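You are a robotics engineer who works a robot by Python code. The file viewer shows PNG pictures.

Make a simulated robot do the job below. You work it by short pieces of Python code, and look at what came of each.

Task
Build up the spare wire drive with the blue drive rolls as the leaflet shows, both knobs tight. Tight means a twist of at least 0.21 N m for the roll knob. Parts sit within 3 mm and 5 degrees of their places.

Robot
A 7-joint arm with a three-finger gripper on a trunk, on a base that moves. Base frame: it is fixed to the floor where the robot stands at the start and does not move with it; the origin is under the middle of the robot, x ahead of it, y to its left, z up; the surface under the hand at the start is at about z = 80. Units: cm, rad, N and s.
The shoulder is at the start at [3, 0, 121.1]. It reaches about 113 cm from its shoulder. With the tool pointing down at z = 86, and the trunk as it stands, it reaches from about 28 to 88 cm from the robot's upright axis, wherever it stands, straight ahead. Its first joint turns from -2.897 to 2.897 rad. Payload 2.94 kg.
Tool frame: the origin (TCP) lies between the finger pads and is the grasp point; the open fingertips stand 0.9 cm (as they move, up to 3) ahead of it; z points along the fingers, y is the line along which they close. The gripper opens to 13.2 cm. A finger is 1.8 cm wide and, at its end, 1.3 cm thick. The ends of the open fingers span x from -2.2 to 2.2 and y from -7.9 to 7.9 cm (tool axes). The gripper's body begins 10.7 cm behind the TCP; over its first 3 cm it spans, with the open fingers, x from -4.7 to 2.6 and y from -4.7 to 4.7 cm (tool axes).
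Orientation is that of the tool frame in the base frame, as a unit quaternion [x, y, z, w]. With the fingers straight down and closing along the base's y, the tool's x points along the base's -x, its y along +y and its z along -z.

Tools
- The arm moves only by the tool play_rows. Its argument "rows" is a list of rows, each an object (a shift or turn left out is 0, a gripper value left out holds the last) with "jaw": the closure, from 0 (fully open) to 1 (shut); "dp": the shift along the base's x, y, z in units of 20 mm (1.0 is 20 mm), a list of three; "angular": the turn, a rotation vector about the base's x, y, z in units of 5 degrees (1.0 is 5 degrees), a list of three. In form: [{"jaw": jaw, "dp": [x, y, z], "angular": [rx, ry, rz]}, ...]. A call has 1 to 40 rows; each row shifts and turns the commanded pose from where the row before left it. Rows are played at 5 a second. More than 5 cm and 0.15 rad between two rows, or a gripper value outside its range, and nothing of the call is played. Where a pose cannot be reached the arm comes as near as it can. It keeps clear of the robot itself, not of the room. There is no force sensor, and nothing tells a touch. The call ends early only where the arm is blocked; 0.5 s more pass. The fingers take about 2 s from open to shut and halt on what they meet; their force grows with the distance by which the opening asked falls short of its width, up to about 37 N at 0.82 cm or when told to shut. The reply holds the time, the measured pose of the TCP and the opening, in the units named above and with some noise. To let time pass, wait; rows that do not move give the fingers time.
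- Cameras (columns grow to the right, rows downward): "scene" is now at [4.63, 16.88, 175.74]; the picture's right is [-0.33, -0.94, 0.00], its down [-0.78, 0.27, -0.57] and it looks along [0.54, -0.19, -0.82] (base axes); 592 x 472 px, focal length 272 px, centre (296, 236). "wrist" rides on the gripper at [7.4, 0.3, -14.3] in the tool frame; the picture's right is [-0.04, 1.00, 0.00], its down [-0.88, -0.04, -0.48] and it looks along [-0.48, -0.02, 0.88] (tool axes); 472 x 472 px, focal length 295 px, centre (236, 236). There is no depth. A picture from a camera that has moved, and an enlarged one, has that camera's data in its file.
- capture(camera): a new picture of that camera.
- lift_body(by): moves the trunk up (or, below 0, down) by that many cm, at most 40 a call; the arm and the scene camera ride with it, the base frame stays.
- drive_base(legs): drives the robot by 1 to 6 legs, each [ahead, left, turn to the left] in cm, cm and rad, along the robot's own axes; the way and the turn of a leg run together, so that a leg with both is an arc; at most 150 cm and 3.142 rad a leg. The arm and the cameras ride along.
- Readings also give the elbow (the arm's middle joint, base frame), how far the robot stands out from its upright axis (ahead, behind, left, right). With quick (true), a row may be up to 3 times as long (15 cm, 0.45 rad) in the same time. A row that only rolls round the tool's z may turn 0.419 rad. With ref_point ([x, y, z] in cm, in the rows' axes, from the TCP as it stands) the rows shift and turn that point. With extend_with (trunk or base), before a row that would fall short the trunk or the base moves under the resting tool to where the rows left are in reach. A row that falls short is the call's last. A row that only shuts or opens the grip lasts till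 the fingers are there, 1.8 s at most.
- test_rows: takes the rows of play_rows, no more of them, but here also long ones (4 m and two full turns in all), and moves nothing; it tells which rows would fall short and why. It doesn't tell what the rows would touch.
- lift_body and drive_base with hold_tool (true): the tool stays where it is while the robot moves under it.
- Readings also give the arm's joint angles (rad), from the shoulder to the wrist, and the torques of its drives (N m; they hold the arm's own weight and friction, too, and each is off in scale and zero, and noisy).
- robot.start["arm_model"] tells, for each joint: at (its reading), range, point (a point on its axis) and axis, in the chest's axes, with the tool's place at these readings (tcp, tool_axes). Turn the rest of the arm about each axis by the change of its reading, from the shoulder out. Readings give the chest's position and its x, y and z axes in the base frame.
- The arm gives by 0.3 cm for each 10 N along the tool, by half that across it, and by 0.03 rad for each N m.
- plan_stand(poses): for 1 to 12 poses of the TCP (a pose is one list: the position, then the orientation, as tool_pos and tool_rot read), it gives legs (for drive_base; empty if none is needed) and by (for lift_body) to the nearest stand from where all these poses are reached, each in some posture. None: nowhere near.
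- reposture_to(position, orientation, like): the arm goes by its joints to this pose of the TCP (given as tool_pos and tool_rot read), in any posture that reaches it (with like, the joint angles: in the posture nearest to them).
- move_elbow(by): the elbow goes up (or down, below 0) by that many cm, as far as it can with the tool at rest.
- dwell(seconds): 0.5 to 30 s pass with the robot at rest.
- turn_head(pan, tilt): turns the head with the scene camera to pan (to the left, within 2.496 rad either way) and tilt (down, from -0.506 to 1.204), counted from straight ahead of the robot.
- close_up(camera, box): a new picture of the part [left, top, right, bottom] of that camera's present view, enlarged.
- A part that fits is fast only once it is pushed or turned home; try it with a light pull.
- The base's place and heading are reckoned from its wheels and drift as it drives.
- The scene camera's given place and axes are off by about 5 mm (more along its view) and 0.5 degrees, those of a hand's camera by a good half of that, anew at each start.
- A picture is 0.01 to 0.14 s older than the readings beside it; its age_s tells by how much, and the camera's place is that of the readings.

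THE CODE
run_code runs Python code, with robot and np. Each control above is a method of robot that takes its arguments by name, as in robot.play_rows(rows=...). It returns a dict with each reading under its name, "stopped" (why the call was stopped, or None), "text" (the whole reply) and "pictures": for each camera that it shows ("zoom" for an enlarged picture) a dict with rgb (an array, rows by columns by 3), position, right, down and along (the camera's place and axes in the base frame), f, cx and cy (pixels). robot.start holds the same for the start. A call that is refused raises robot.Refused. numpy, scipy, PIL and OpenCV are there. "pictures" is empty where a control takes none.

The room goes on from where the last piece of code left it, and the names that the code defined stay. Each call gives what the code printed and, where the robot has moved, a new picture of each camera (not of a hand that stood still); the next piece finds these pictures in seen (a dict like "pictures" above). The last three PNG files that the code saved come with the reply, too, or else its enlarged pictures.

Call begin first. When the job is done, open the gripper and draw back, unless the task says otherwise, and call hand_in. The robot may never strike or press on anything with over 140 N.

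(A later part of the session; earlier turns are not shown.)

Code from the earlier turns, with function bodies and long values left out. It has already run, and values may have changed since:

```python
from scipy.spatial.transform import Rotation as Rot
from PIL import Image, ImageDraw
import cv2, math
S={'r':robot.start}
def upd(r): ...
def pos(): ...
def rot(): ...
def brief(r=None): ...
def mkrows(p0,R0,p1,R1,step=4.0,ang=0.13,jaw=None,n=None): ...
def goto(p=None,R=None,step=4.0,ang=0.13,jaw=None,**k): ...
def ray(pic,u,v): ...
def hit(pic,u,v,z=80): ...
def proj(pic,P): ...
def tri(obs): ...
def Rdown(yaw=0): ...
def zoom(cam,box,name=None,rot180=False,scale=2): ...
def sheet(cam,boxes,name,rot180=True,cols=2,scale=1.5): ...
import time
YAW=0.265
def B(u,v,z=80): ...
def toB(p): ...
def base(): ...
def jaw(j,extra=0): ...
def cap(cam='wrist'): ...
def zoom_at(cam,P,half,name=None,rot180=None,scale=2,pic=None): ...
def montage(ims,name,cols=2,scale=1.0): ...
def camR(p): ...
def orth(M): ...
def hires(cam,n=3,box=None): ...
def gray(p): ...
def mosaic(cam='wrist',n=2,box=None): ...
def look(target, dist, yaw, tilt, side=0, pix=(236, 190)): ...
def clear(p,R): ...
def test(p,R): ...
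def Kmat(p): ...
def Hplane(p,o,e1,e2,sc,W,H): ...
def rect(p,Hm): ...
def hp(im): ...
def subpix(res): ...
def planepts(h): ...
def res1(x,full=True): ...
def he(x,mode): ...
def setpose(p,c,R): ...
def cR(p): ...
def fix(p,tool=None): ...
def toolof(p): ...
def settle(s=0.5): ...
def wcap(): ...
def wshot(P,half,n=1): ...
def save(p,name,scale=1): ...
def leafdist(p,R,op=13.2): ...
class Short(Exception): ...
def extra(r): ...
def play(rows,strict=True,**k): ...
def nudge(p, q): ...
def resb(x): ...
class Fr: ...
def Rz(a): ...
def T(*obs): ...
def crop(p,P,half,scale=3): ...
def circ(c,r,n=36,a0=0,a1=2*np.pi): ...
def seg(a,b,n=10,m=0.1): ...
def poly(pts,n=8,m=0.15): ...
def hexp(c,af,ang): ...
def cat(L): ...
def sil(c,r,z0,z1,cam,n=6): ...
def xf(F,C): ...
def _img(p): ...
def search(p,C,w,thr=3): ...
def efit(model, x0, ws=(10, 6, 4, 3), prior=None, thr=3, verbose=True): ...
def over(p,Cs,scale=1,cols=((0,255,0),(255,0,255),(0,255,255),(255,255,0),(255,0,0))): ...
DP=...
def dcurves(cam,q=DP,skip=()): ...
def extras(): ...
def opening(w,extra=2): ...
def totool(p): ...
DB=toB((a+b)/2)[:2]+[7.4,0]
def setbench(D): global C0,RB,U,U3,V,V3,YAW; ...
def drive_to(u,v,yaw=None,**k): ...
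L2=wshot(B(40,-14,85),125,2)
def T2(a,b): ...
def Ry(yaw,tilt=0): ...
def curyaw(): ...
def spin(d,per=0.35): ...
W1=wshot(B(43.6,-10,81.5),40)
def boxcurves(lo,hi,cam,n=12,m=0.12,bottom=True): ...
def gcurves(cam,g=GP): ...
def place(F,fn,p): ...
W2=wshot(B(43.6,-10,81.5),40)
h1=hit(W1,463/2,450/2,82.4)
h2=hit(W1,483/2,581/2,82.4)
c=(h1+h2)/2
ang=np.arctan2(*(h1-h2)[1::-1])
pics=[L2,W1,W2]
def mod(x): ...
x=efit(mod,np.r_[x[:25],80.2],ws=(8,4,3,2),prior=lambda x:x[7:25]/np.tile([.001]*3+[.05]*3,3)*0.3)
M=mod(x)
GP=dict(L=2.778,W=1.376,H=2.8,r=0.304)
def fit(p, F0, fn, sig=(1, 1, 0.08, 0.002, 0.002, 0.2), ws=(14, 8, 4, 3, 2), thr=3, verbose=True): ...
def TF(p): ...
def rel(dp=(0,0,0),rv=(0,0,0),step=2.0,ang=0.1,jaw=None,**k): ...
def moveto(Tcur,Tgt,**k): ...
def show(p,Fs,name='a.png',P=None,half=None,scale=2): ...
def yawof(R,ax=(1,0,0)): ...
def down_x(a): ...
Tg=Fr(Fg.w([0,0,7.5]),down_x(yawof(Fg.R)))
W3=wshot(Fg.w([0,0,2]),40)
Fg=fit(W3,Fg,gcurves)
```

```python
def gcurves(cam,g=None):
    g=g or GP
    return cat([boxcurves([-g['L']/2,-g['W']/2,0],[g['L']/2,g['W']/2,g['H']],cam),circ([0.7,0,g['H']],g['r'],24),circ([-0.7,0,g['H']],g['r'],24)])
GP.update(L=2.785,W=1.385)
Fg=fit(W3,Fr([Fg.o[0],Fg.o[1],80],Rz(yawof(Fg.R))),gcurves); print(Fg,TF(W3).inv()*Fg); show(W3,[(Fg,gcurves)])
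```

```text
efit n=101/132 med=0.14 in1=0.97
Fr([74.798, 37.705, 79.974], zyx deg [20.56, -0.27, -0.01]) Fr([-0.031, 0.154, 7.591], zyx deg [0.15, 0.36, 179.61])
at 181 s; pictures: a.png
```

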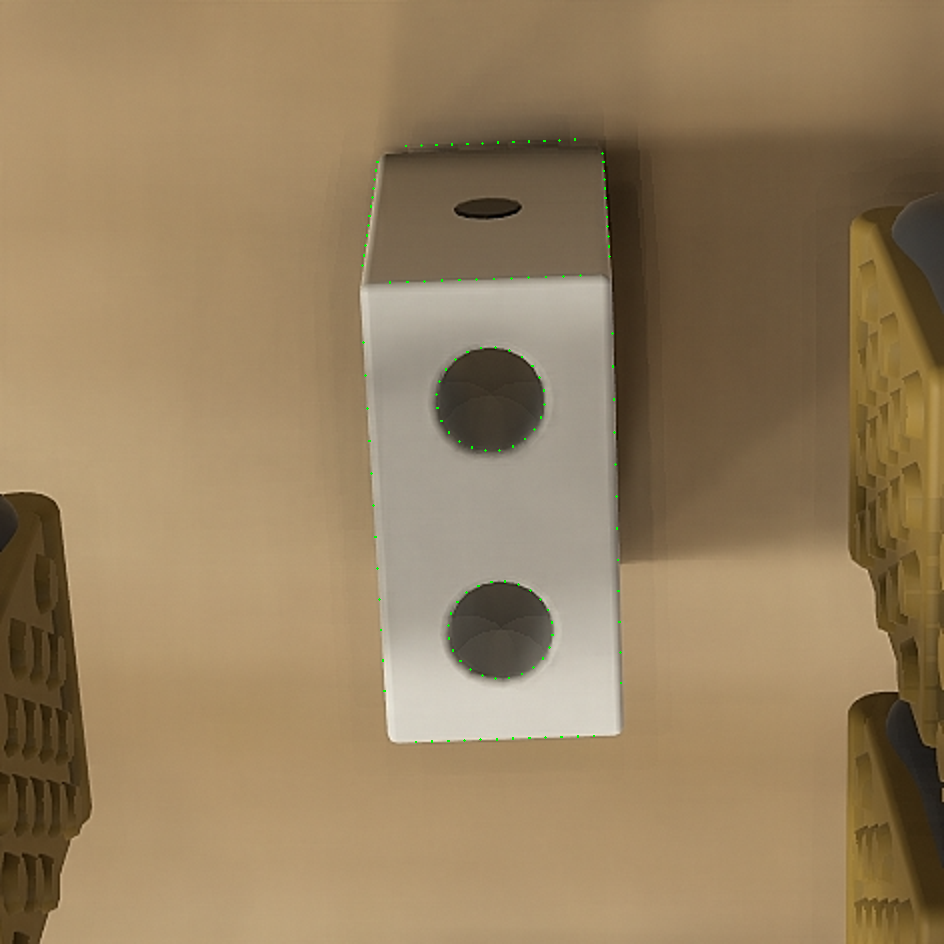

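```python
GP['H']=2.6
Fg=fit(W3,Fr([Fg.o[0],Fg.o[1],80.17],Rz(yawof(Fg.R))),gcurves); print(Fg,TF(W3).inv()*Fg)
Tg=Fr(Fg.w([0,0,3.85]),down_x(yawof(Fg.R)))
moveto(TF(W3),Tg,step=1.0); settle()
W4=wshot(Fg.w([0,0,2]),40); Fg=fit(W4,Fg,gcurves); print(Fg,TF(W4).inv()*Fg)
opening(2.2,1); opening(1.6,1); r=jaw(1.0,2); brief()
W5=wshot(Fg.w([0,0,2]),40); Fg5=fit(W5,Fg,gcurves,sig=(.3,.3,.1,.02,.02,.05)); print(Fg5,TF(W5).inv()*Fg5)
montage([show(W4,[(Fg,gcurves)],None),show(W5,[(Fg5,gcurves)],None)],'a.png',2)
```

```text
efit n=105/132 med=0.14 in1=0.97
Fr([74.783, 37.7, 80.157], zyx deg [20.55, -0.1, -0.01]) Fr([-0.046, 0.152, 7.409], zyx deg [0.16, 0.19, 179.61])
  efit n=103/132 med=0.13 in1=0.97
Fr([74.916, 37.727, 80.193], zyx deg [20.62, -0.22, -0.08]) Fr([-0.002, 0.009, 3.812], zyx deg [0.13, -0.14, 179.86])
t 187.2 pos [74.98, 37.94, 83.99] q [0.984, 0.177, 0.0, 0.001] open 1.41 stopped None
Traceback (most recent call last):
  File "code41", line 8, in <module>
    W5=wshot(Fg.w([0,0,2]),40); Fg5=fit(W5,Fg,gcurves,sig=(.3,.3,.1,.02,.02,.05)); print(Fg5,TF(W5).inv()*Fg5)
                                    ~~~^^^^^^^^^^^^^^^^^^^^^^^^^^^^^^^^^^^^^^^^^^
  File "code39", line 7, in fit
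    x=efit(lambda x:[(p,place(mk(x),fn,p))],np.zeros(6),ws,prior=lambda x:x/sig*0.5,thr=thr,verbose=verbose)
  File "code31", line 42, in efit
    s=least_squares(f,x,x_scale='jac',diff_step=None,max_nfev=30); x=s.x
  File "code31", line 39, in f
    out=[((proj(p,C[0])-m[0])*m[1]).sum(1)*m[2] for (p,C),m in zip(model(x),M)]
           ~~~~~~~~~~~~^~~~~
ValueError: operands could not be broadcast together with shapes (156,2) (132,2)
at 187 s; pictures: scene, wrist, 409_zoom.png, 414_zoom.png
```

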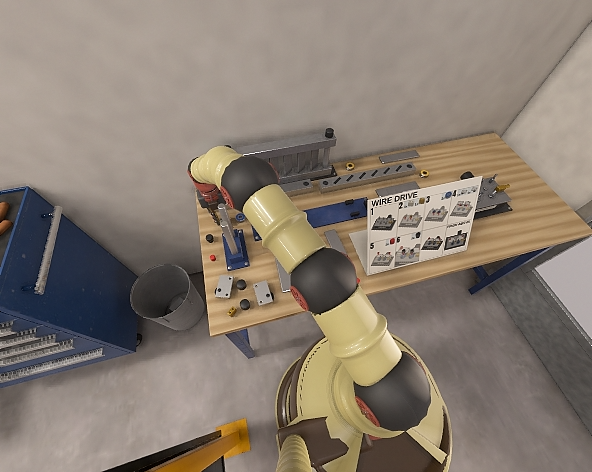

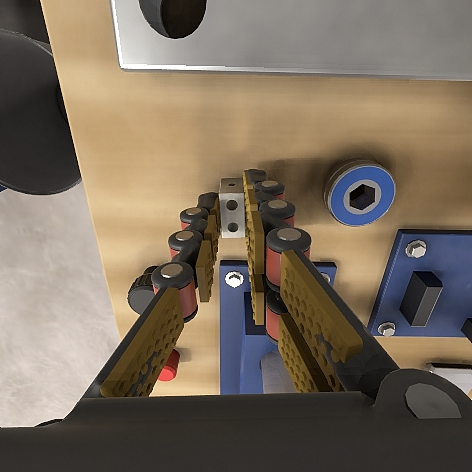

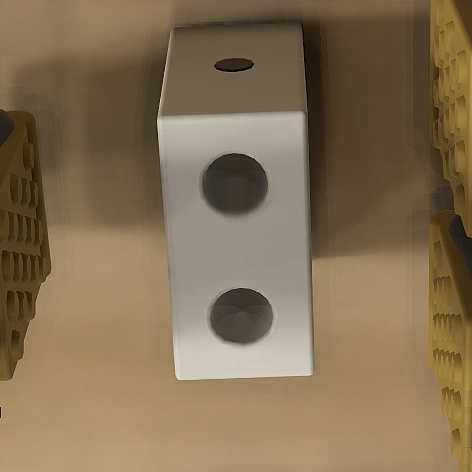

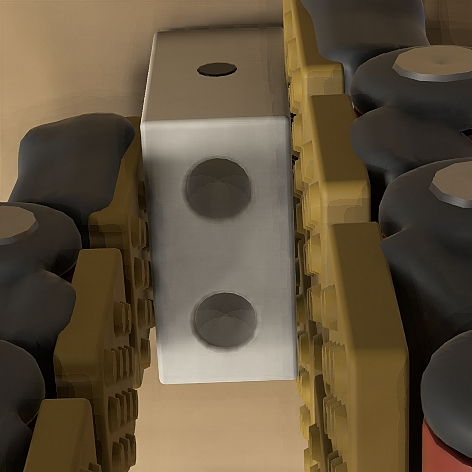

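```python
def fit(p,F0,fn,sig=(1,1,0.08,0.002,0.002,0.2),ws=(14,8,4,3,2),thr=3,verbose=True):
    _img(p); sig=np.array(sig,float)
    mk=lambda x:Fr(F0.o+x[:3],Rot.from_rotvec(x[3:])*F0.R)
    x=np.zeros(6)
    for k,w in enumerate(ws):
        C=fn(mk(x).l(p['position']))
        x=efit(lambda x:[(p,xf(mk(x),C))],x,(w,),prior=lambda x:x/sig*0.5,thr=thr,verbose=verbose and k==len(ws)-1)
    return mk(x)
Hg=TF(W4).inv()*Fg
rel([0,0,4],step=1.0); rel([0,0,22],step=3); settle(); brief()
def hshot(P,half,n=1): return totool(wshot(TF(wcap()).w(P),half,n))
H1=hshot(Hg.w([0,0,2]),40); Hg=fit(H1,Hg,gcurves,sig=(.2,.2,.1,.02,.02,.05),ws=(24,14,8,4,3,2)); print(Hg); show(H1,[(Hg,gcurves)])
```

```text
t 191.0 pos [74.87, 38.03, 110.15] q [0.984, 0.177, 0.0, 0.001] open 1.41 stopped None
  efit n=92/132 med=0.18 in1=0.93
Fr([0.069, -0.026, 3.773], zyx deg [0.05, 0.69, 179.66])
at 191 s; pictures: scene, wrist, a.png
```

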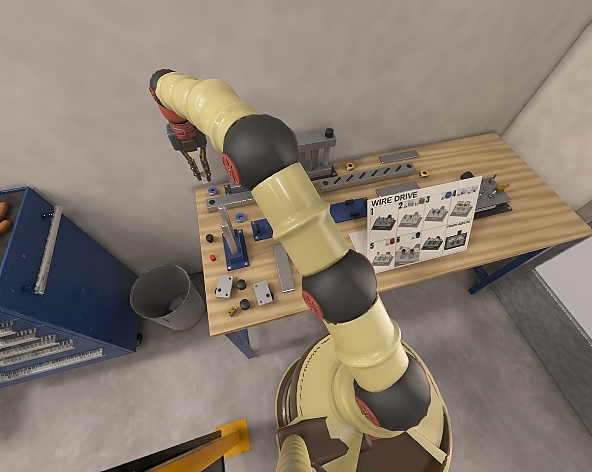

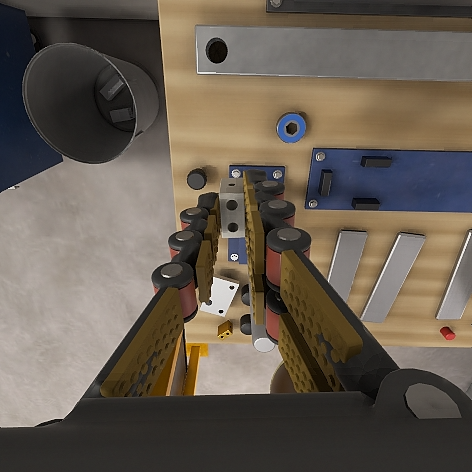

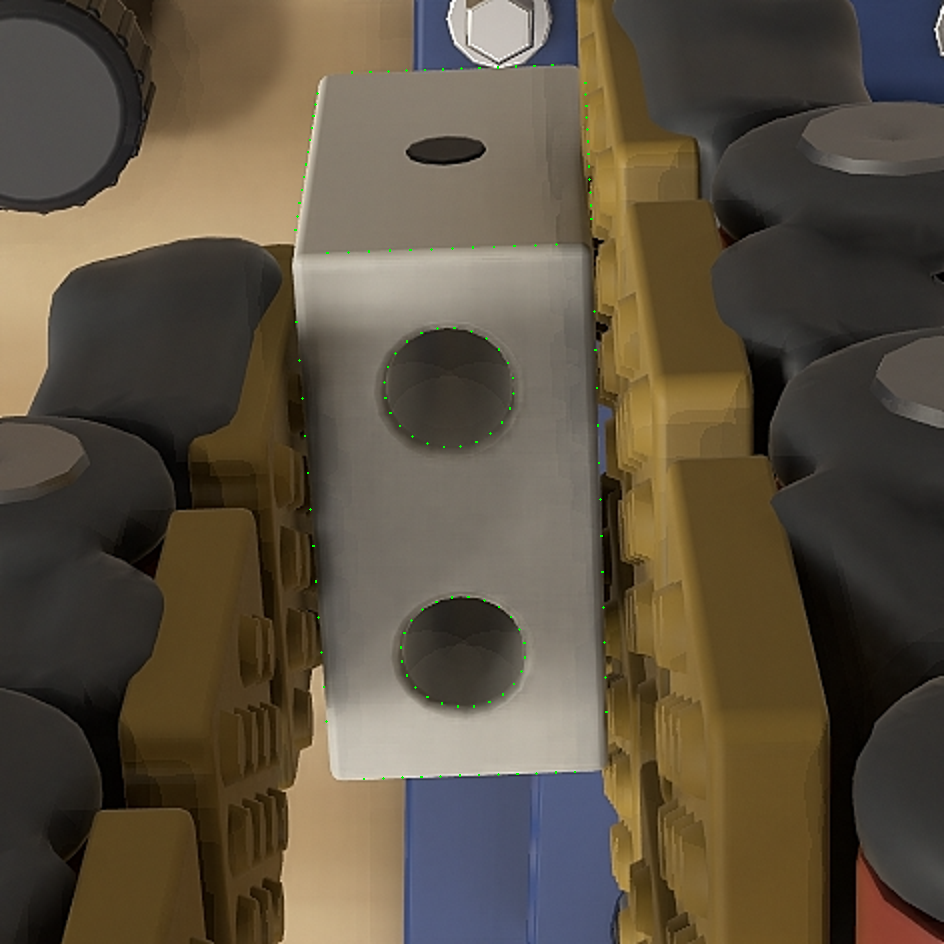

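```python
def carry_right(yaw=np.pi/2,v=-125):
    p=toB(pos()); 
    if p[2]<117: goto(B(p[0],p[1],118))
    b=toB(base()[:2]); goto(B(14,b[1]+4,118))
    cy=curyaw(); 
    j7=S['r']['joint angles'][6]; j1=S['r']['joint angles'][0]
    cur=-(j7+j1)+(base()[2]-YAW)
    spin(yaw-cur); print(S['r']['joint angles'])
    drive_to(-33,v)
carry_right()
r=goto(B(27.5,-119,108),Ry(np.pi/2)); settle()
w=wcap(); Dp=Fr(B(*DB,79.95),Rz(YAW-np.pi/2))
V1=wshot(Dp.w([0,0,6]),130,2); show(V1,[(Dp,dcurves)],scale=1.5)
```

```text
NOTE None ['out of reach, approached as far as the arm can: row 9 (row 9: joint 7 at its end (1 is at the shoulder); short by 2.1 cm and 0.017 rad)']
Traceback (most recent call last):
  File "code43", line 11, in <module>
    carry_right()
    ~~~~~~~~~~~^^
  File "code43", line 5, in carry_right
    b=toB(base()[:2]); goto(B(14,b[1]+4,118))
                       ~~~~^^^^^^^^^^^^^^^^^^
  File "code2", line 33, in goto
    return play(mkrows(pos(),rot(),p,R,step,ang,jaw),**k)
  File "code27", line 12, in play
    if strict: raise Short(str(e))
               ^^^^^^^^^^^^^^^^^^^
Short: ['out of reach, approached as far as the arm can: row 9 (row 9: joint 7 at its end (1 is at the shoulder); short by 2.1 cm and 0.017 rad)']
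at 195 s; pictures: scene, wrist
```

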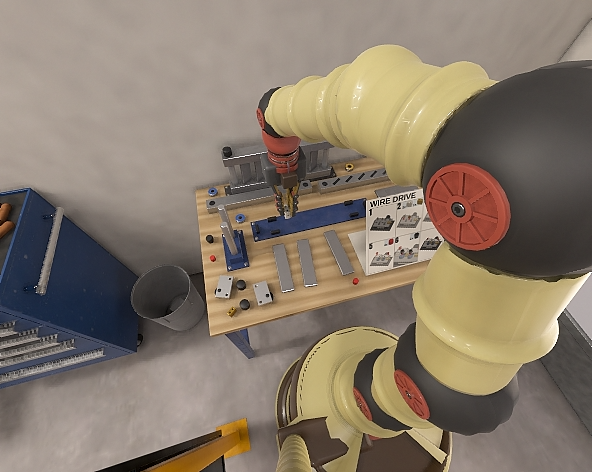

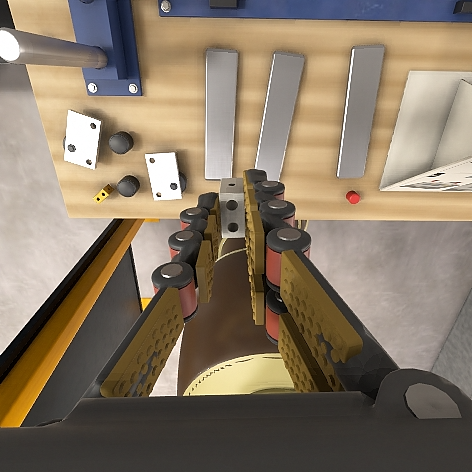

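```python
def trueyaw():
    j=S['r']['joint angles']; est=-(j[6]+j[0])+(base()[2]-YAW); c=curyaw()
    return c+2*np.pi*round((est-c)/(2*np.pi))
def to_yaw(yaw):
    d=yaw-trueyaw()
    if abs(d)>0.05: spin(d)
def carry_right(yaw=np.pi/2,v=-125,tilt=0):
    p=toB(pos()); 
    if p[2]<117: goto(B(p[0],p[1],118))
    to_yaw(yaw)
    b=toB(base()[:2]); goto(B(14,b[1]+4,118))
    print(S['r']['joint angles'])
    drive_to(-33,v)
carry_right()
r=goto(B(27.5,-119,108),Ry(np.pi/2)); settle()
w=wcap(); Dp=Fr(B(*DB,79.95),Rz(YAW-np.pi/2))
V1=wshot(Dp.w([0,0,6]),130,2); show(V1,[(Dp,dcurves)],scale=1.5)
```

```text
[-0.127, -0.091, 0.192, 2.023, -0.019, 1.018, -1.445]
base [33.9, -97.64, 0.244] [ -33.48 -128.62    0.  ] None []
at 205 s; pictures: scene, wrist, a.png
```

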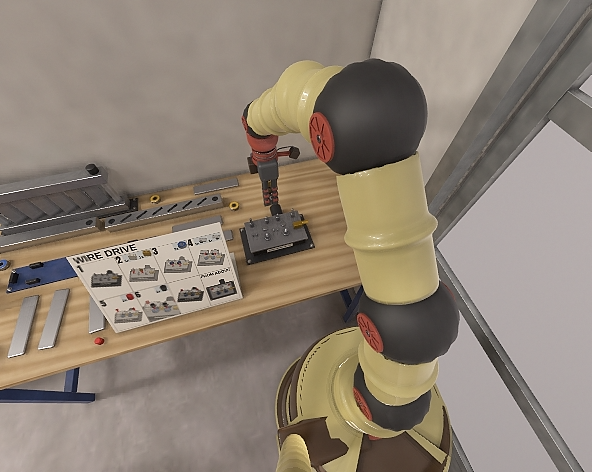

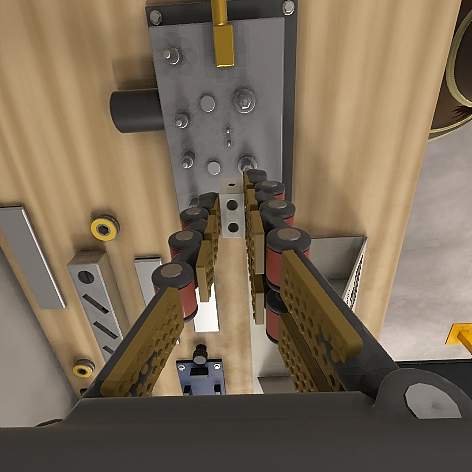

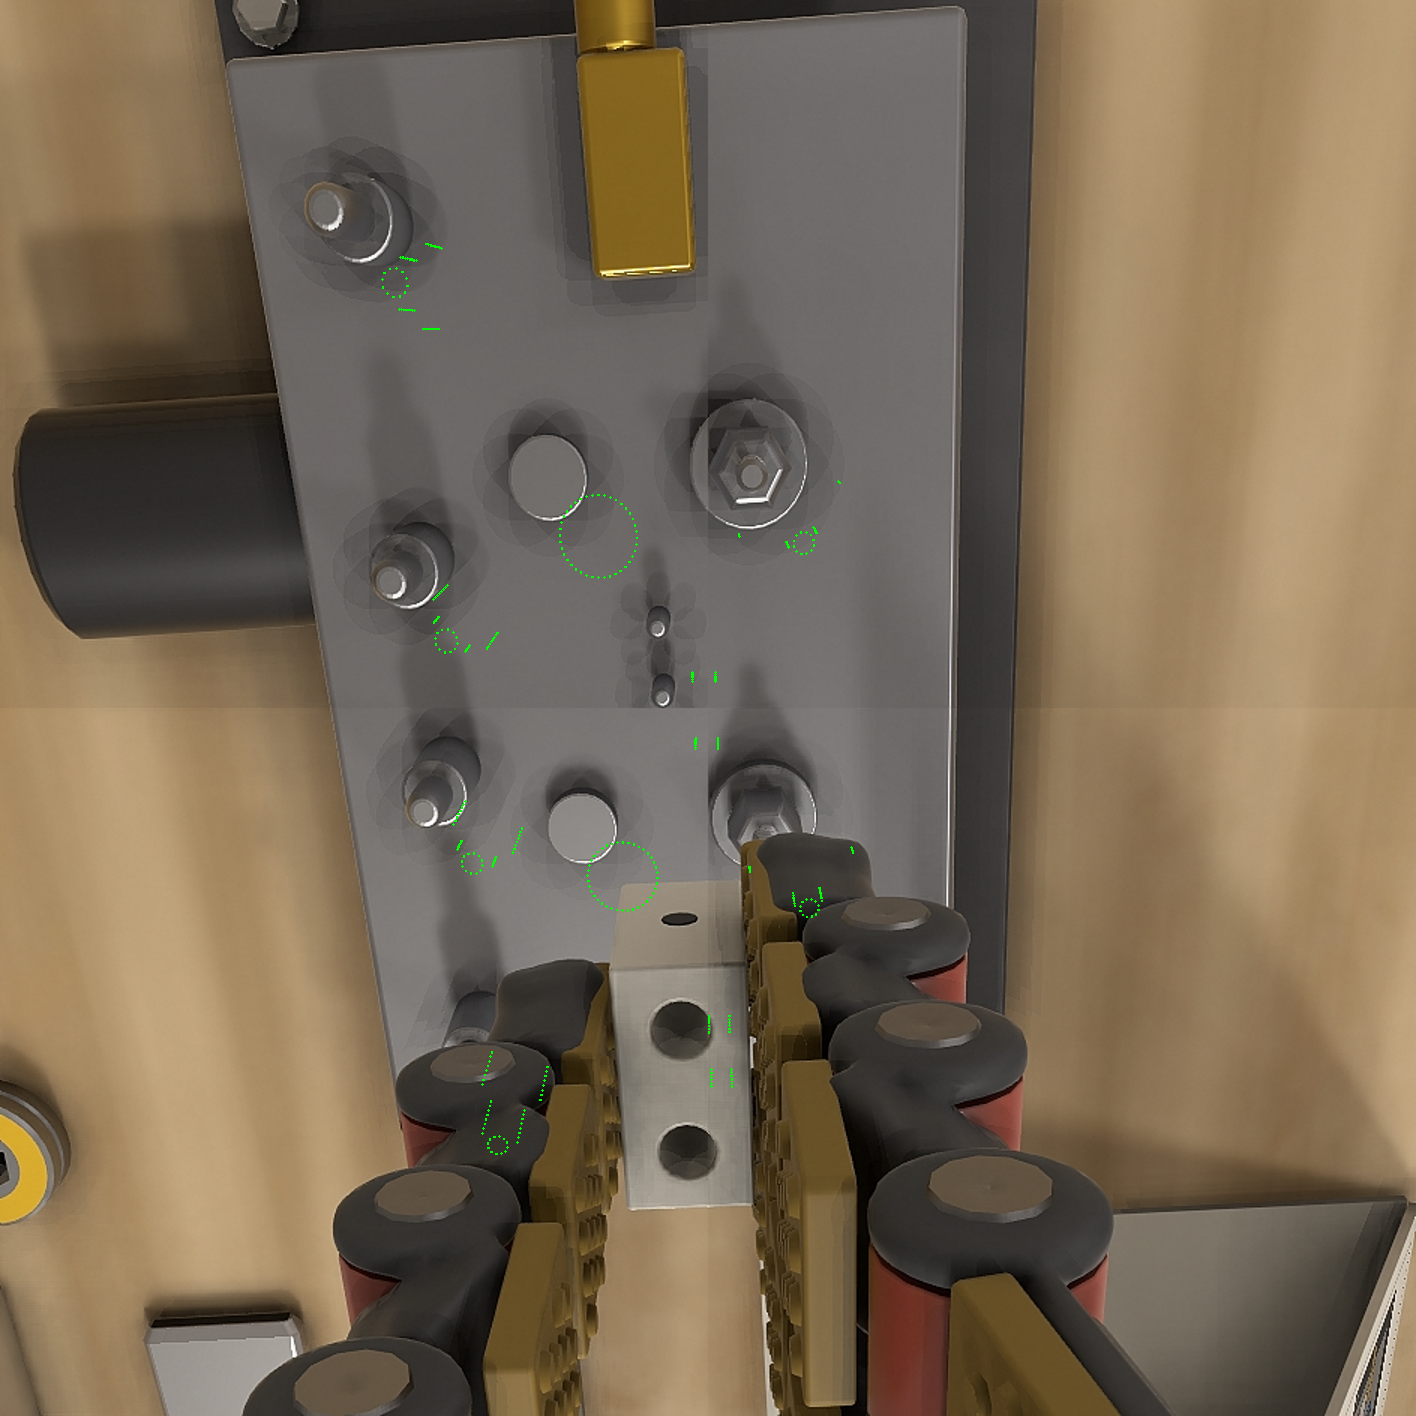

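```python
def corners(lo,hi): return np.array([[x,y,z] for x in(lo[0],hi[0]) for y in(lo[1],hi[1]) for z in(lo[2],hi[2])],float)
def handmask(p,held=(),op=None,world=()):
    op=p['jaw'] if op is None else op; h=op/2; t=totool(p); m=np.full(p['rgb'].shape[:2],255,np.uint8)
    tip=3.05 if op<7 else 2.0
    bx=[]
    for s,xs in((-1,[(-1.0,1.0)]),(1,[(0.3,2.3),(-2.3,-0.3)])):
        for a,b in xs:
            bx+=[corners([a,s*(h-0.08),0.5],[b,s*(h+1.4),tip]),corners([a-0.15,s*(h-0.08),-5.5],[b+0.15,s*(h+2.3),1.4])]
            bx.append(np.vstack([corners([a,s*(h-0.1),-5],[b,s*(h+2.0),-4]),corners([a,s*1.9,-10.7],[b,s*4.2,-10])]))
    for P in list(bx)+list(held): cv2.fillConvexPoly(m,cv2.convexHull(proj(t,P).astype(np.int32)),0)
    for P in world: cv2.fillConvexPoly(m,cv2.convexHull(proj(p,P).astype(np.int32)),0)
    # body
    v0=(392-236)/295.1*p['f']+p['cy']
    if v0<m.shape[0]: m[int(v0):]=0
    p['mask']=m; return p
def coarse(p,F0,C,rng=4,step=0.08,yaws=np.arange(-0.06,0.061,0.012),sm=1.5):
    im=cv2.GaussianBlur(_img(p),(0,0),sm); gx=np.stack([cv2.Sobel(im[...,c],cv2.CV_32F,1,0) for c in range(3)],-1);gy=np.stack([cv2.Sobel(im[...,c],cv2.CV_32F,0,1) for c in range(3)],-1)
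    xx=(gx*gx).sum(-1);yy=(gy*gy).sum(-1);xy_=(gx*gy).sum(-1); nrm=xx+yy+3*20**2
    A=(xx-yy)/nrm; Bm=2*xy_/nrm
    if 'mask' in p: A=A*(p['mask']>0);Bm=Bm*(p['mask']>0)
    A=np.pad(A,1);Bm=np.pad(Bm,1); H,W=A.shape; g=np.arange(-rng,rng+1e-6,step); best=(-1e9,)
    for a in yaws:
        F=Fr(F0.o,Rz(a)*F0.R); P,Tn=xf(F,C); uv=proj(p,P); t=proj(p,P+0.01*Tn)-uv; th=np.arctan2(t[:,1],t[:,0])+np.pi/2; c2,s2=np.cos(2*th),np.sin(2*th)
        for dx in g:
            Q=P[None]+np.c_[np.full(len(g),dx),g,0*g][:,None]; q=proj(p,Q.reshape(-1,3)).reshape(len(g),-1,2)
            iu=np.clip(q[...,0].astype(int)+1,0,W-1);iv=np.clip(q[...,1].astype(int)+1,0,H-1)
            sc=(A[iv,iu]*c2+Bm[iv,iu]*s2).mean(1); k=sc.argmax()
            if sc[k]>best[0]: best=(sc[k],dx,g[k],a)
    print('  coarse',np.round(best,3)); return Fr(F0.o+[best[1],best[2],0],Rz(best[3])*F0.R)
SKIP=set()
def dcurves2(cam):
    L=[dcurves(cam,DP,SKIP)]
    for s,n in((-1,'L'),(1,'R')):
        if 'c'+n not in SKIP: L.append(circ([3.6*s,DP['ys'],6.07],1.19,30))
    for n,x in(('p1',-8.2),('p2',-2.2),('p3',2.2),('p4',8.2)):
        if n not in SKIP: L.append(circ([x,DP['yp'],7.77],0.685,20))
    return cat(L)
PL=dict(hx=10.97,y0=-6.27,y1=7.33,z=5.45)
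def platecurves(cam):
    q=PL; zf=lambda vis: 4.95 if vis else q['z']
    return cat([seg([-q['hx'],q['y0'],zf(cam[1]<q['y0'])],[q['hx'],q['y0'],zf(cam[1]<q['y0'])],40,0.03),seg([-q['hx'],q['y1'],zf(cam[1]>q['y1'])],[q['hx'],q['y1'],zf(cam[1]>q['y1'])],40,0.03),
      seg([-q['hx'],q['y0'],zf(cam[0]<-11)],[-q['hx'],q['y1'],zf(cam[0]<-11)],26,0.04),seg([q['hx'],q['y0'],zf(cam[0]>11)],[q['hx'],q['y1'],zf(cam[0]>11)],26,0.04)])
def gbox(H): return H.w(corners([-1.45,-.75,0],[1.45,.75,2.65]))
handmask(V1,[gbox(Hg)])
cam=Dp.l(V1['position'])
t0=time.time(); D=coarse(V1,Dp,cat([dcurves2(cam),platecurves(cam)])); print(time.time()-t0)
D=fit(V1,D,dcurves2,sig=(1,1,.1,.002,.002,.1),ws=(6,4,3,2)); print(D)
im=over(V1,[place(D,dcurves2,V1),place(D,platecurves,V1)],1.5); 
a=np.array(im); m=cv2.resize(V1['mask'],im.size); a[m==0]=a[m==0]*0.6; Image.fromarray(a).save('a.png')
```

```text
coarse [ 0.46  1.2  -0.88  0.01]
5.569854259490967
  efit n=312/508 med=0.16 in1=0.91
Fr([90.931, -72.086, 79.97], zyx deg [-73.12, 0.05, -0.04])
at 205 s; pictures: a.png
```

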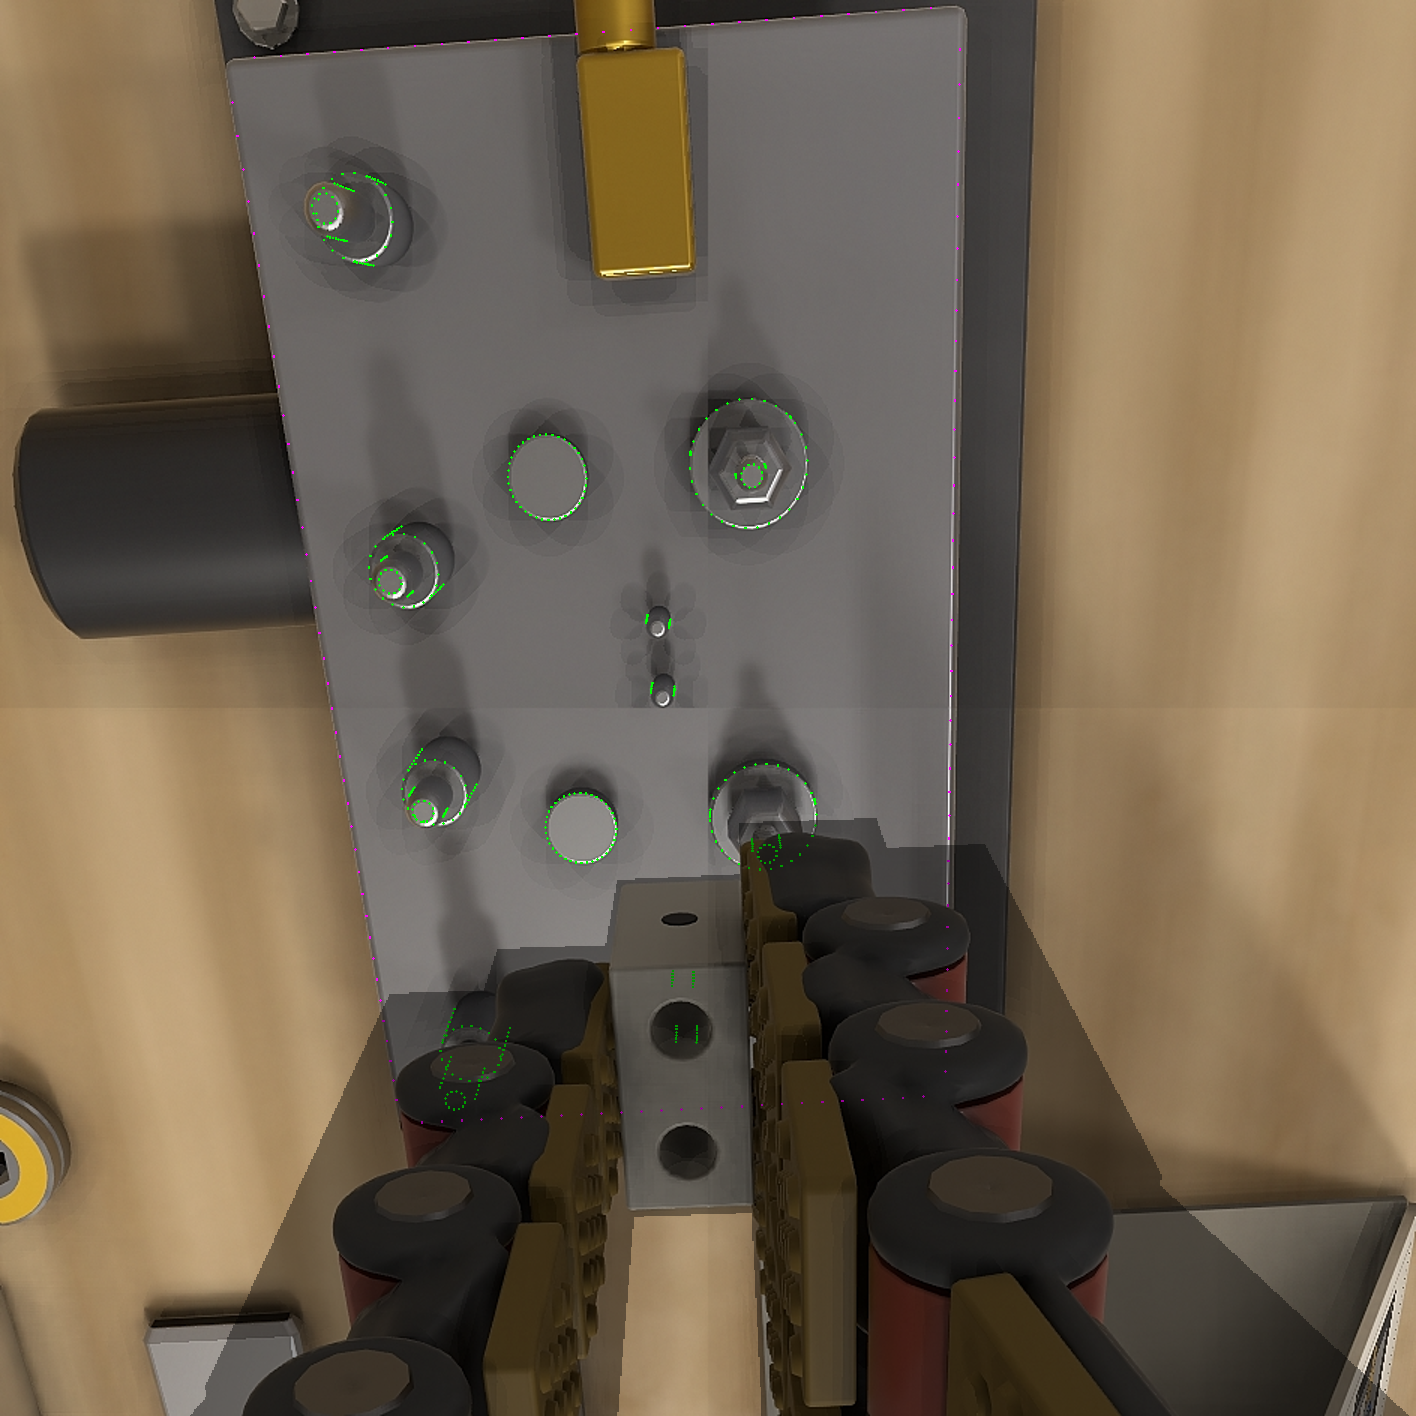

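```python
setbench(D)
HELD={'H':Hg,'box':gbox,'world':lambda D:[]}
def observe(center=(0,0,6),half=130,n=2,sig=(.3,.3,.1,.002,.002,.01),ws=(10,6,4,3,2),verbose=False):
    global D,VL
    p=wshot(D.w(center),half,n); handmask(p,[HELD['box'](HELD['H'])] if HELD['H'] is not None else [],world=HELD['world'](D))
    F0=Fr([D.o[0],D.o[1],79.96],Rz(yawof(D.R)))
    D=fit(p,F0,dcurves2,sig=sig,ws=ws,verbose=verbose); VL=p
    return D.inv()*TF(p)     # tool in drive frame
def fmt(F): return 'xyz %s ypr %s'%(np.round(F.o,3).tolist(),np.round(F.R.as_euler('ZYX',degrees=True),2).tolist())
def go_part(Td,target,**k):
    # Td: tool in drive frame now; target: wanted part pose in drive frame
    return moveto(D*Td,D*target*HELD['H'].inv(),**k)
def servo(target,center,tol=0.03,atol=0.5,it=4,**ko):
    for i in range(it+1):
        settle(); Td=observe(center,**ko); Pp=Td*HELD['H']; e=target.o-Pp.o; ea=np.degrees((target.R*Pp.R.inv()).magnitude())
        print(' part',fmt(Pp))
        if (np.hypot(*e[:2])<tol and abs(e[2])<0.1 and ea<atol) or i==it: return Td
        go_part(Td,target,step=1.0)
Hg=Fr([0.055,-0.026,3.777],Rot.from_euler('ZYX',[0.05,0.35,179.7],degrees=True)); HELD['H']=Hg
Td=D.inv()*TF(V1)
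go_part(Td,Fr([-8,0,11],Rot.identity()),step=2.5); settle()
Td=observe((-3,0,6),half=120,verbose=True); print(fmt(Td*Hg))
go_part(Td,Fr([-8,0,7.45],Rot.identity()),step=1.0)
Td=servo(Fr([-8,0,7.45],Rot.identity()),(-4,0,6),half=120,verbose=True)
def showD(name='a.png',more=(),scale=1.5): over(VL,[place(D,dcurves2,VL)]+[place(F,fn,VL) for F,fn in more],scale).save(name)
showD(more=[(D*Td*Hg,gcurves)])
s=zoom_at('scene',D.w([-8,0,8]),40,'b.png')
```

```text
efit n=245/508 med=0.16 in1=0.94
xyz [-8.154, -0.162, 11.224] ypr [-0.01, 0.14, -0.5]
  efit n=204/508 med=0.19 in1=0.95
 part xyz [-7.996, -0.05, 7.429] ypr [-0.02, 0.18, 0.41]
  efit n=196/508 med=0.16 in1=0.94
 part xyz [-7.974, -0.019, 7.458] ypr [-0.01, -0.37, -0.08]
  efit n=203/508 med=0.21 in1=0.94
 part xyz [-8.034, -0.011, 7.429] ypr [-0.01, 0.11, -0.31]
  efit n=218/508 med=0.19 in1=0.92
 part xyz [-7.954, 0.043, 7.486] ypr [-0.02, -0.09, 0.1]
  efit n=200/508 med=0.20 in1=0.94
 part xyz [-8.012, -0.074, 7.508] ypr [-0.03, -0.1, 0.18]
at 214 s; pictures: scene, wrist, a.png, b.png
```

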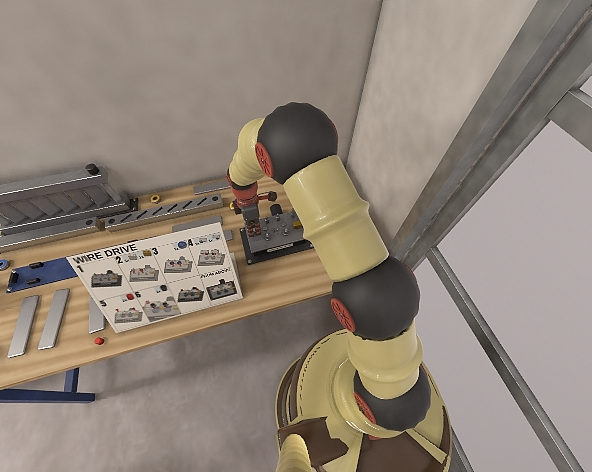

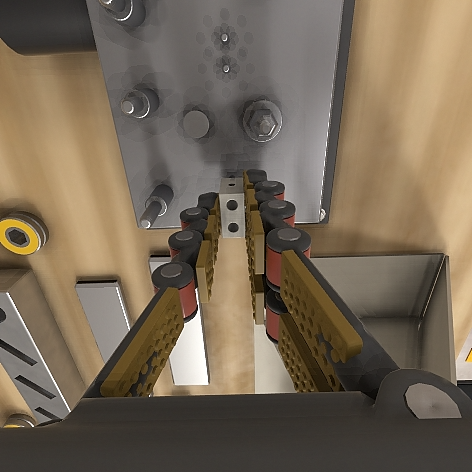

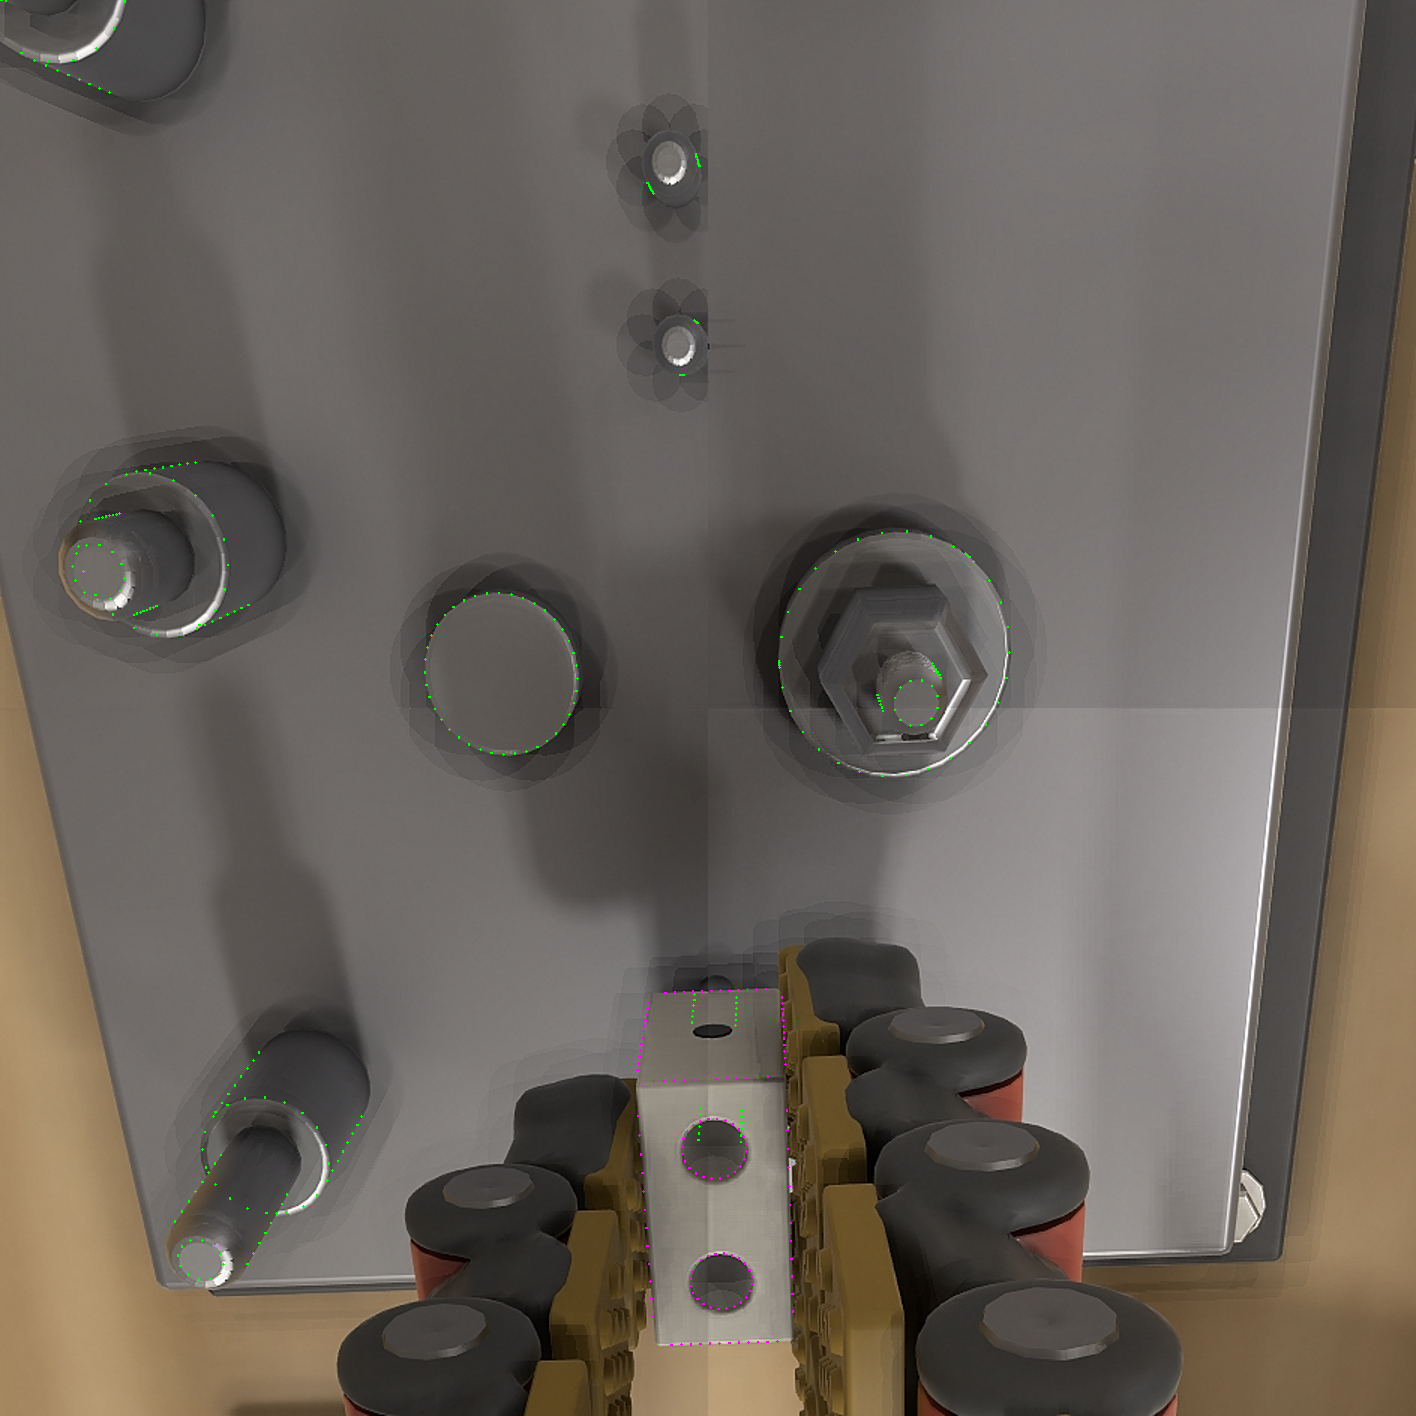

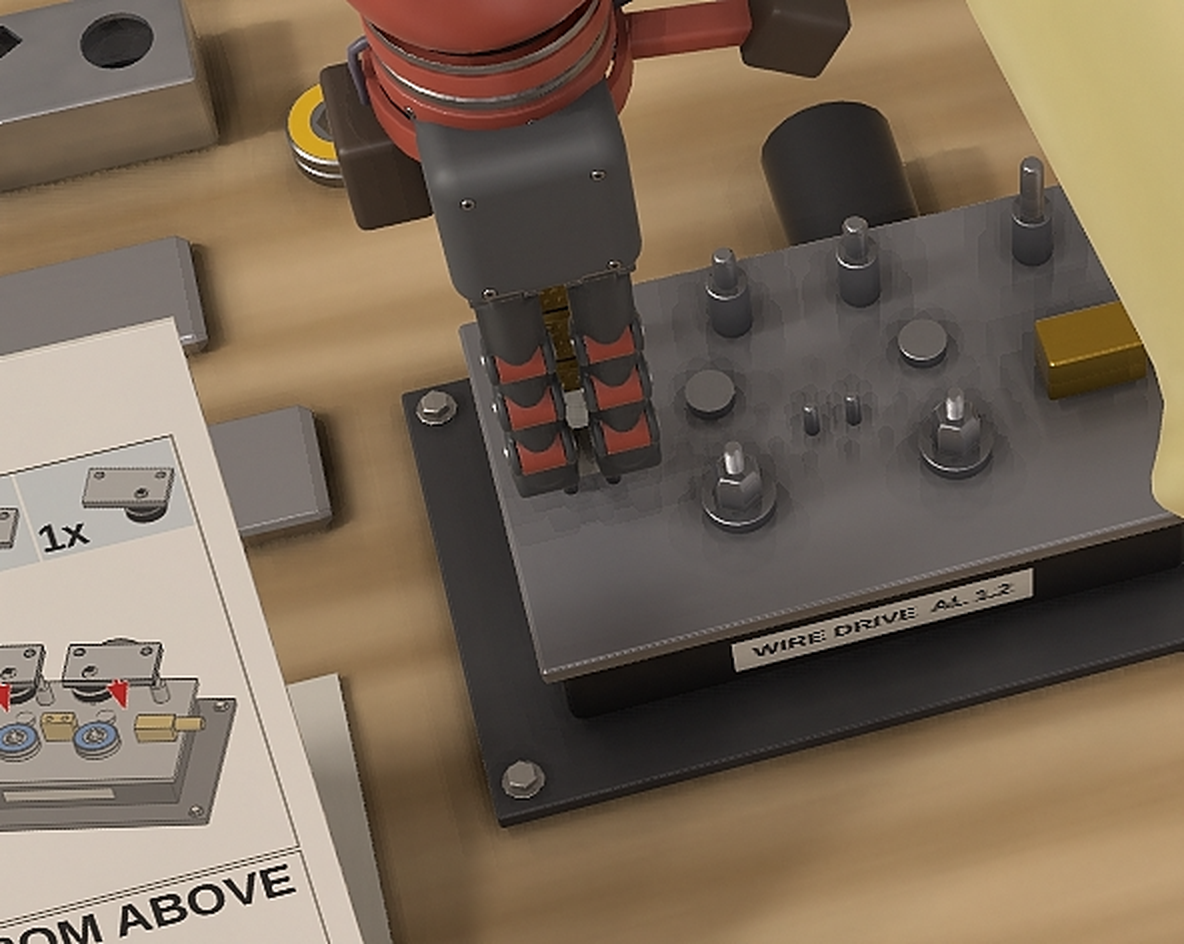

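```python
AM=robot.start['arm_model']
def jac(q=None):
    r=S['r']; q=np.array(q if q is not None else r['joint angles']); pts=np.array(AM['point'],float); ax=np.array(AM['axis'],float); tcp=np.array(AM['tcp'],float); pts=pts.copy();ax=ax.copy()
    for i in range(7):
        R=Rot.from_rotvec(ax[i]*(q[i]-AM['at'][i])); c=pts[i].copy()
        if i<6: pts[i+1:]=R.apply(pts[i+1:]-c)+c; ax[i+1:]=R.apply(ax[i+1:])
        tcp=R.apply(tcp-c)+c
    M=np.array(r['chest axes']).T
    return np.vstack([M@np.cross(ax,(tcp-pts)/100).T,M@ax.T])
def torq(n=4):
    L=[]
    for i in range(n): L.append(upd(robot.play_rows(rows=[{}]))['joint torques'])
    return np.mean(L,0)
def wrench(dt):
    # force the hand exerts, base axes
    J=jac(); Wt=np.diag(1/np.array([1,1,0.8,0.5,.1,.1,.06])); 
    A=np.vstack([Wt@J.T,np.diag([.02,.02,.02,1,1,1])]); return np.linalg.lstsq(A,np.r_[Wt@dt,np.zeros(6)],rcond=None)[0]
def descend(Td,xy,steps,center,gain=0.7,lag=0.35,yaw=None,**ko):
    Pp=Td*HELD['H']; zc=Pp.o[2]; t0=torq(2)
    for dz in steps:
        e=np.array(xy)-Pp.o[:2]; e=np.clip(e*gain,-.1,.1)
        rel(D.R.apply([e[0],e[1],-dz]),step=0.25); zc-=dz; settle()
        Td=observe(center,**ko); Pp=Td*HELD['H']; t=torq(2)
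        print(' cmd z %.2f'%zc,fmt(Pp),'F',np.round(D.R.inv().apply(wrench(t-t0)[:3]),1))
        if Pp.o[2]-zc>lag: print(' lagging'); break
    return Td
Td=descend(Td,(-7.99,0),[0.35,0.35,0.35,0.35,0.35],(-4,0,6),half=120)
H2=hshot(Hg.w([0,0,2]),40); Hn=fit(H2,Hg,gcurves,sig=(.2,.2,.1,.02,.02,.05),ws=(14,8,4,3,2)); print(Hn); show(H2,[(Hn,gcurves)])
```

```text
cmd z 7.16 xyz [-7.954, -0.083, 7.204] ypr [-0.01, -0.11, 0.09] F [-0.  -0.4  0.1]
 cmd z 6.81 xyz [-7.976, -0.072, 6.763] ypr [-0.02, -0.16, 0.16] F [-1.1 -1.5  0.6]
 cmd z 6.46 xyz [-7.975, 0.024, 6.48] ypr [-0.02, -0.17, 0.1] F [-1.  -1.2  0.4]
 cmd z 6.11 xyz [-7.976, -0.009, 6.167] ypr [-0.01, -0.17, 0.11] F [-1.2 -1.2  0.5]
 cmd z 5.76 xyz [-7.979, 0.026, 5.899] ypr [-0.01, -0.34, 0.04] F [-3.5 -0.5 -0.6]
  efit n=79/132 med=0.18 in1=0.87
Fr([0.039, -0.038, 3.884], zyx deg [-0.21, 1.68, -179.97])
at 224 s; pictures: scene, wrist, a.png
```

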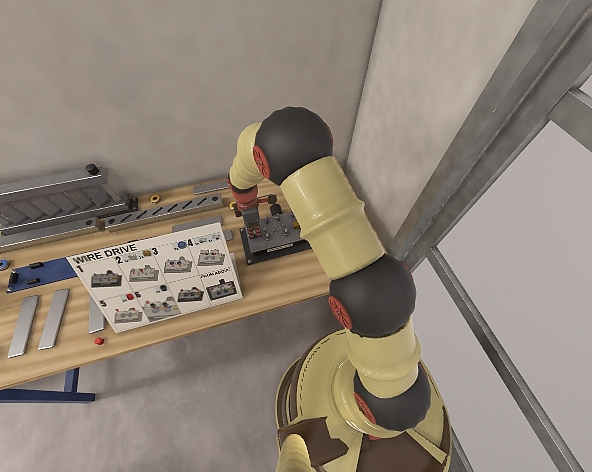

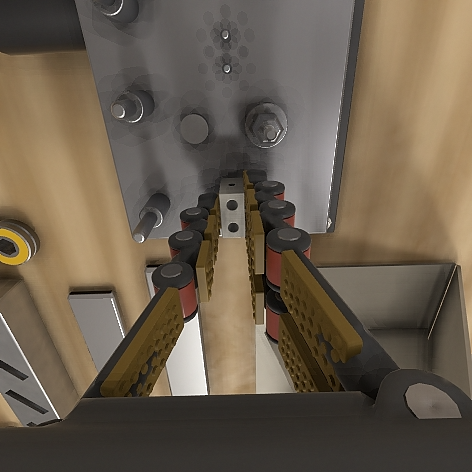

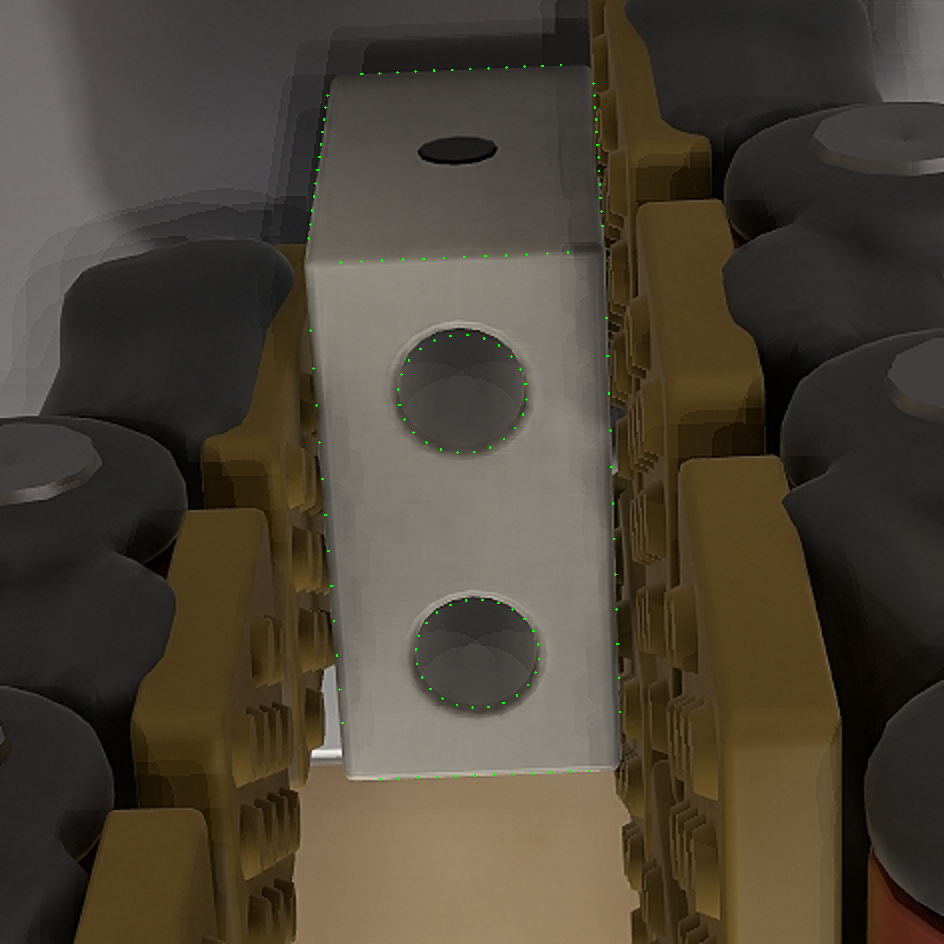

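```python
Td=descend(Td,(-7.99,0),[0.25,0.2,0.2,0.2,0.2],(-4,0,6),half=120,lag=0.4)
H2=hshot(Hg.w([0,0,2]),40); show(H2,[(Hg,gcurves)])
```

```text
cmd z 5.65 xyz [-7.981, 0.027, 5.815] ypr [-0.02, -0.38, -0.04] F [-0.4  1.1 -5.5]
 cmd z 5.45 xyz [-7.98, 0.029, 5.822] ypr [-0.02, -0.3, -0.08] F [ 1.4  2.3 -9.8]
 cmd z 5.25 xyz [-7.981, 0.034, 5.813] ypr [-0.04, -0.33, -0.12] F [  1.6   3.3 -14. ]
 lagging
at 230 s; pictures: scene, wrist, a.png
```

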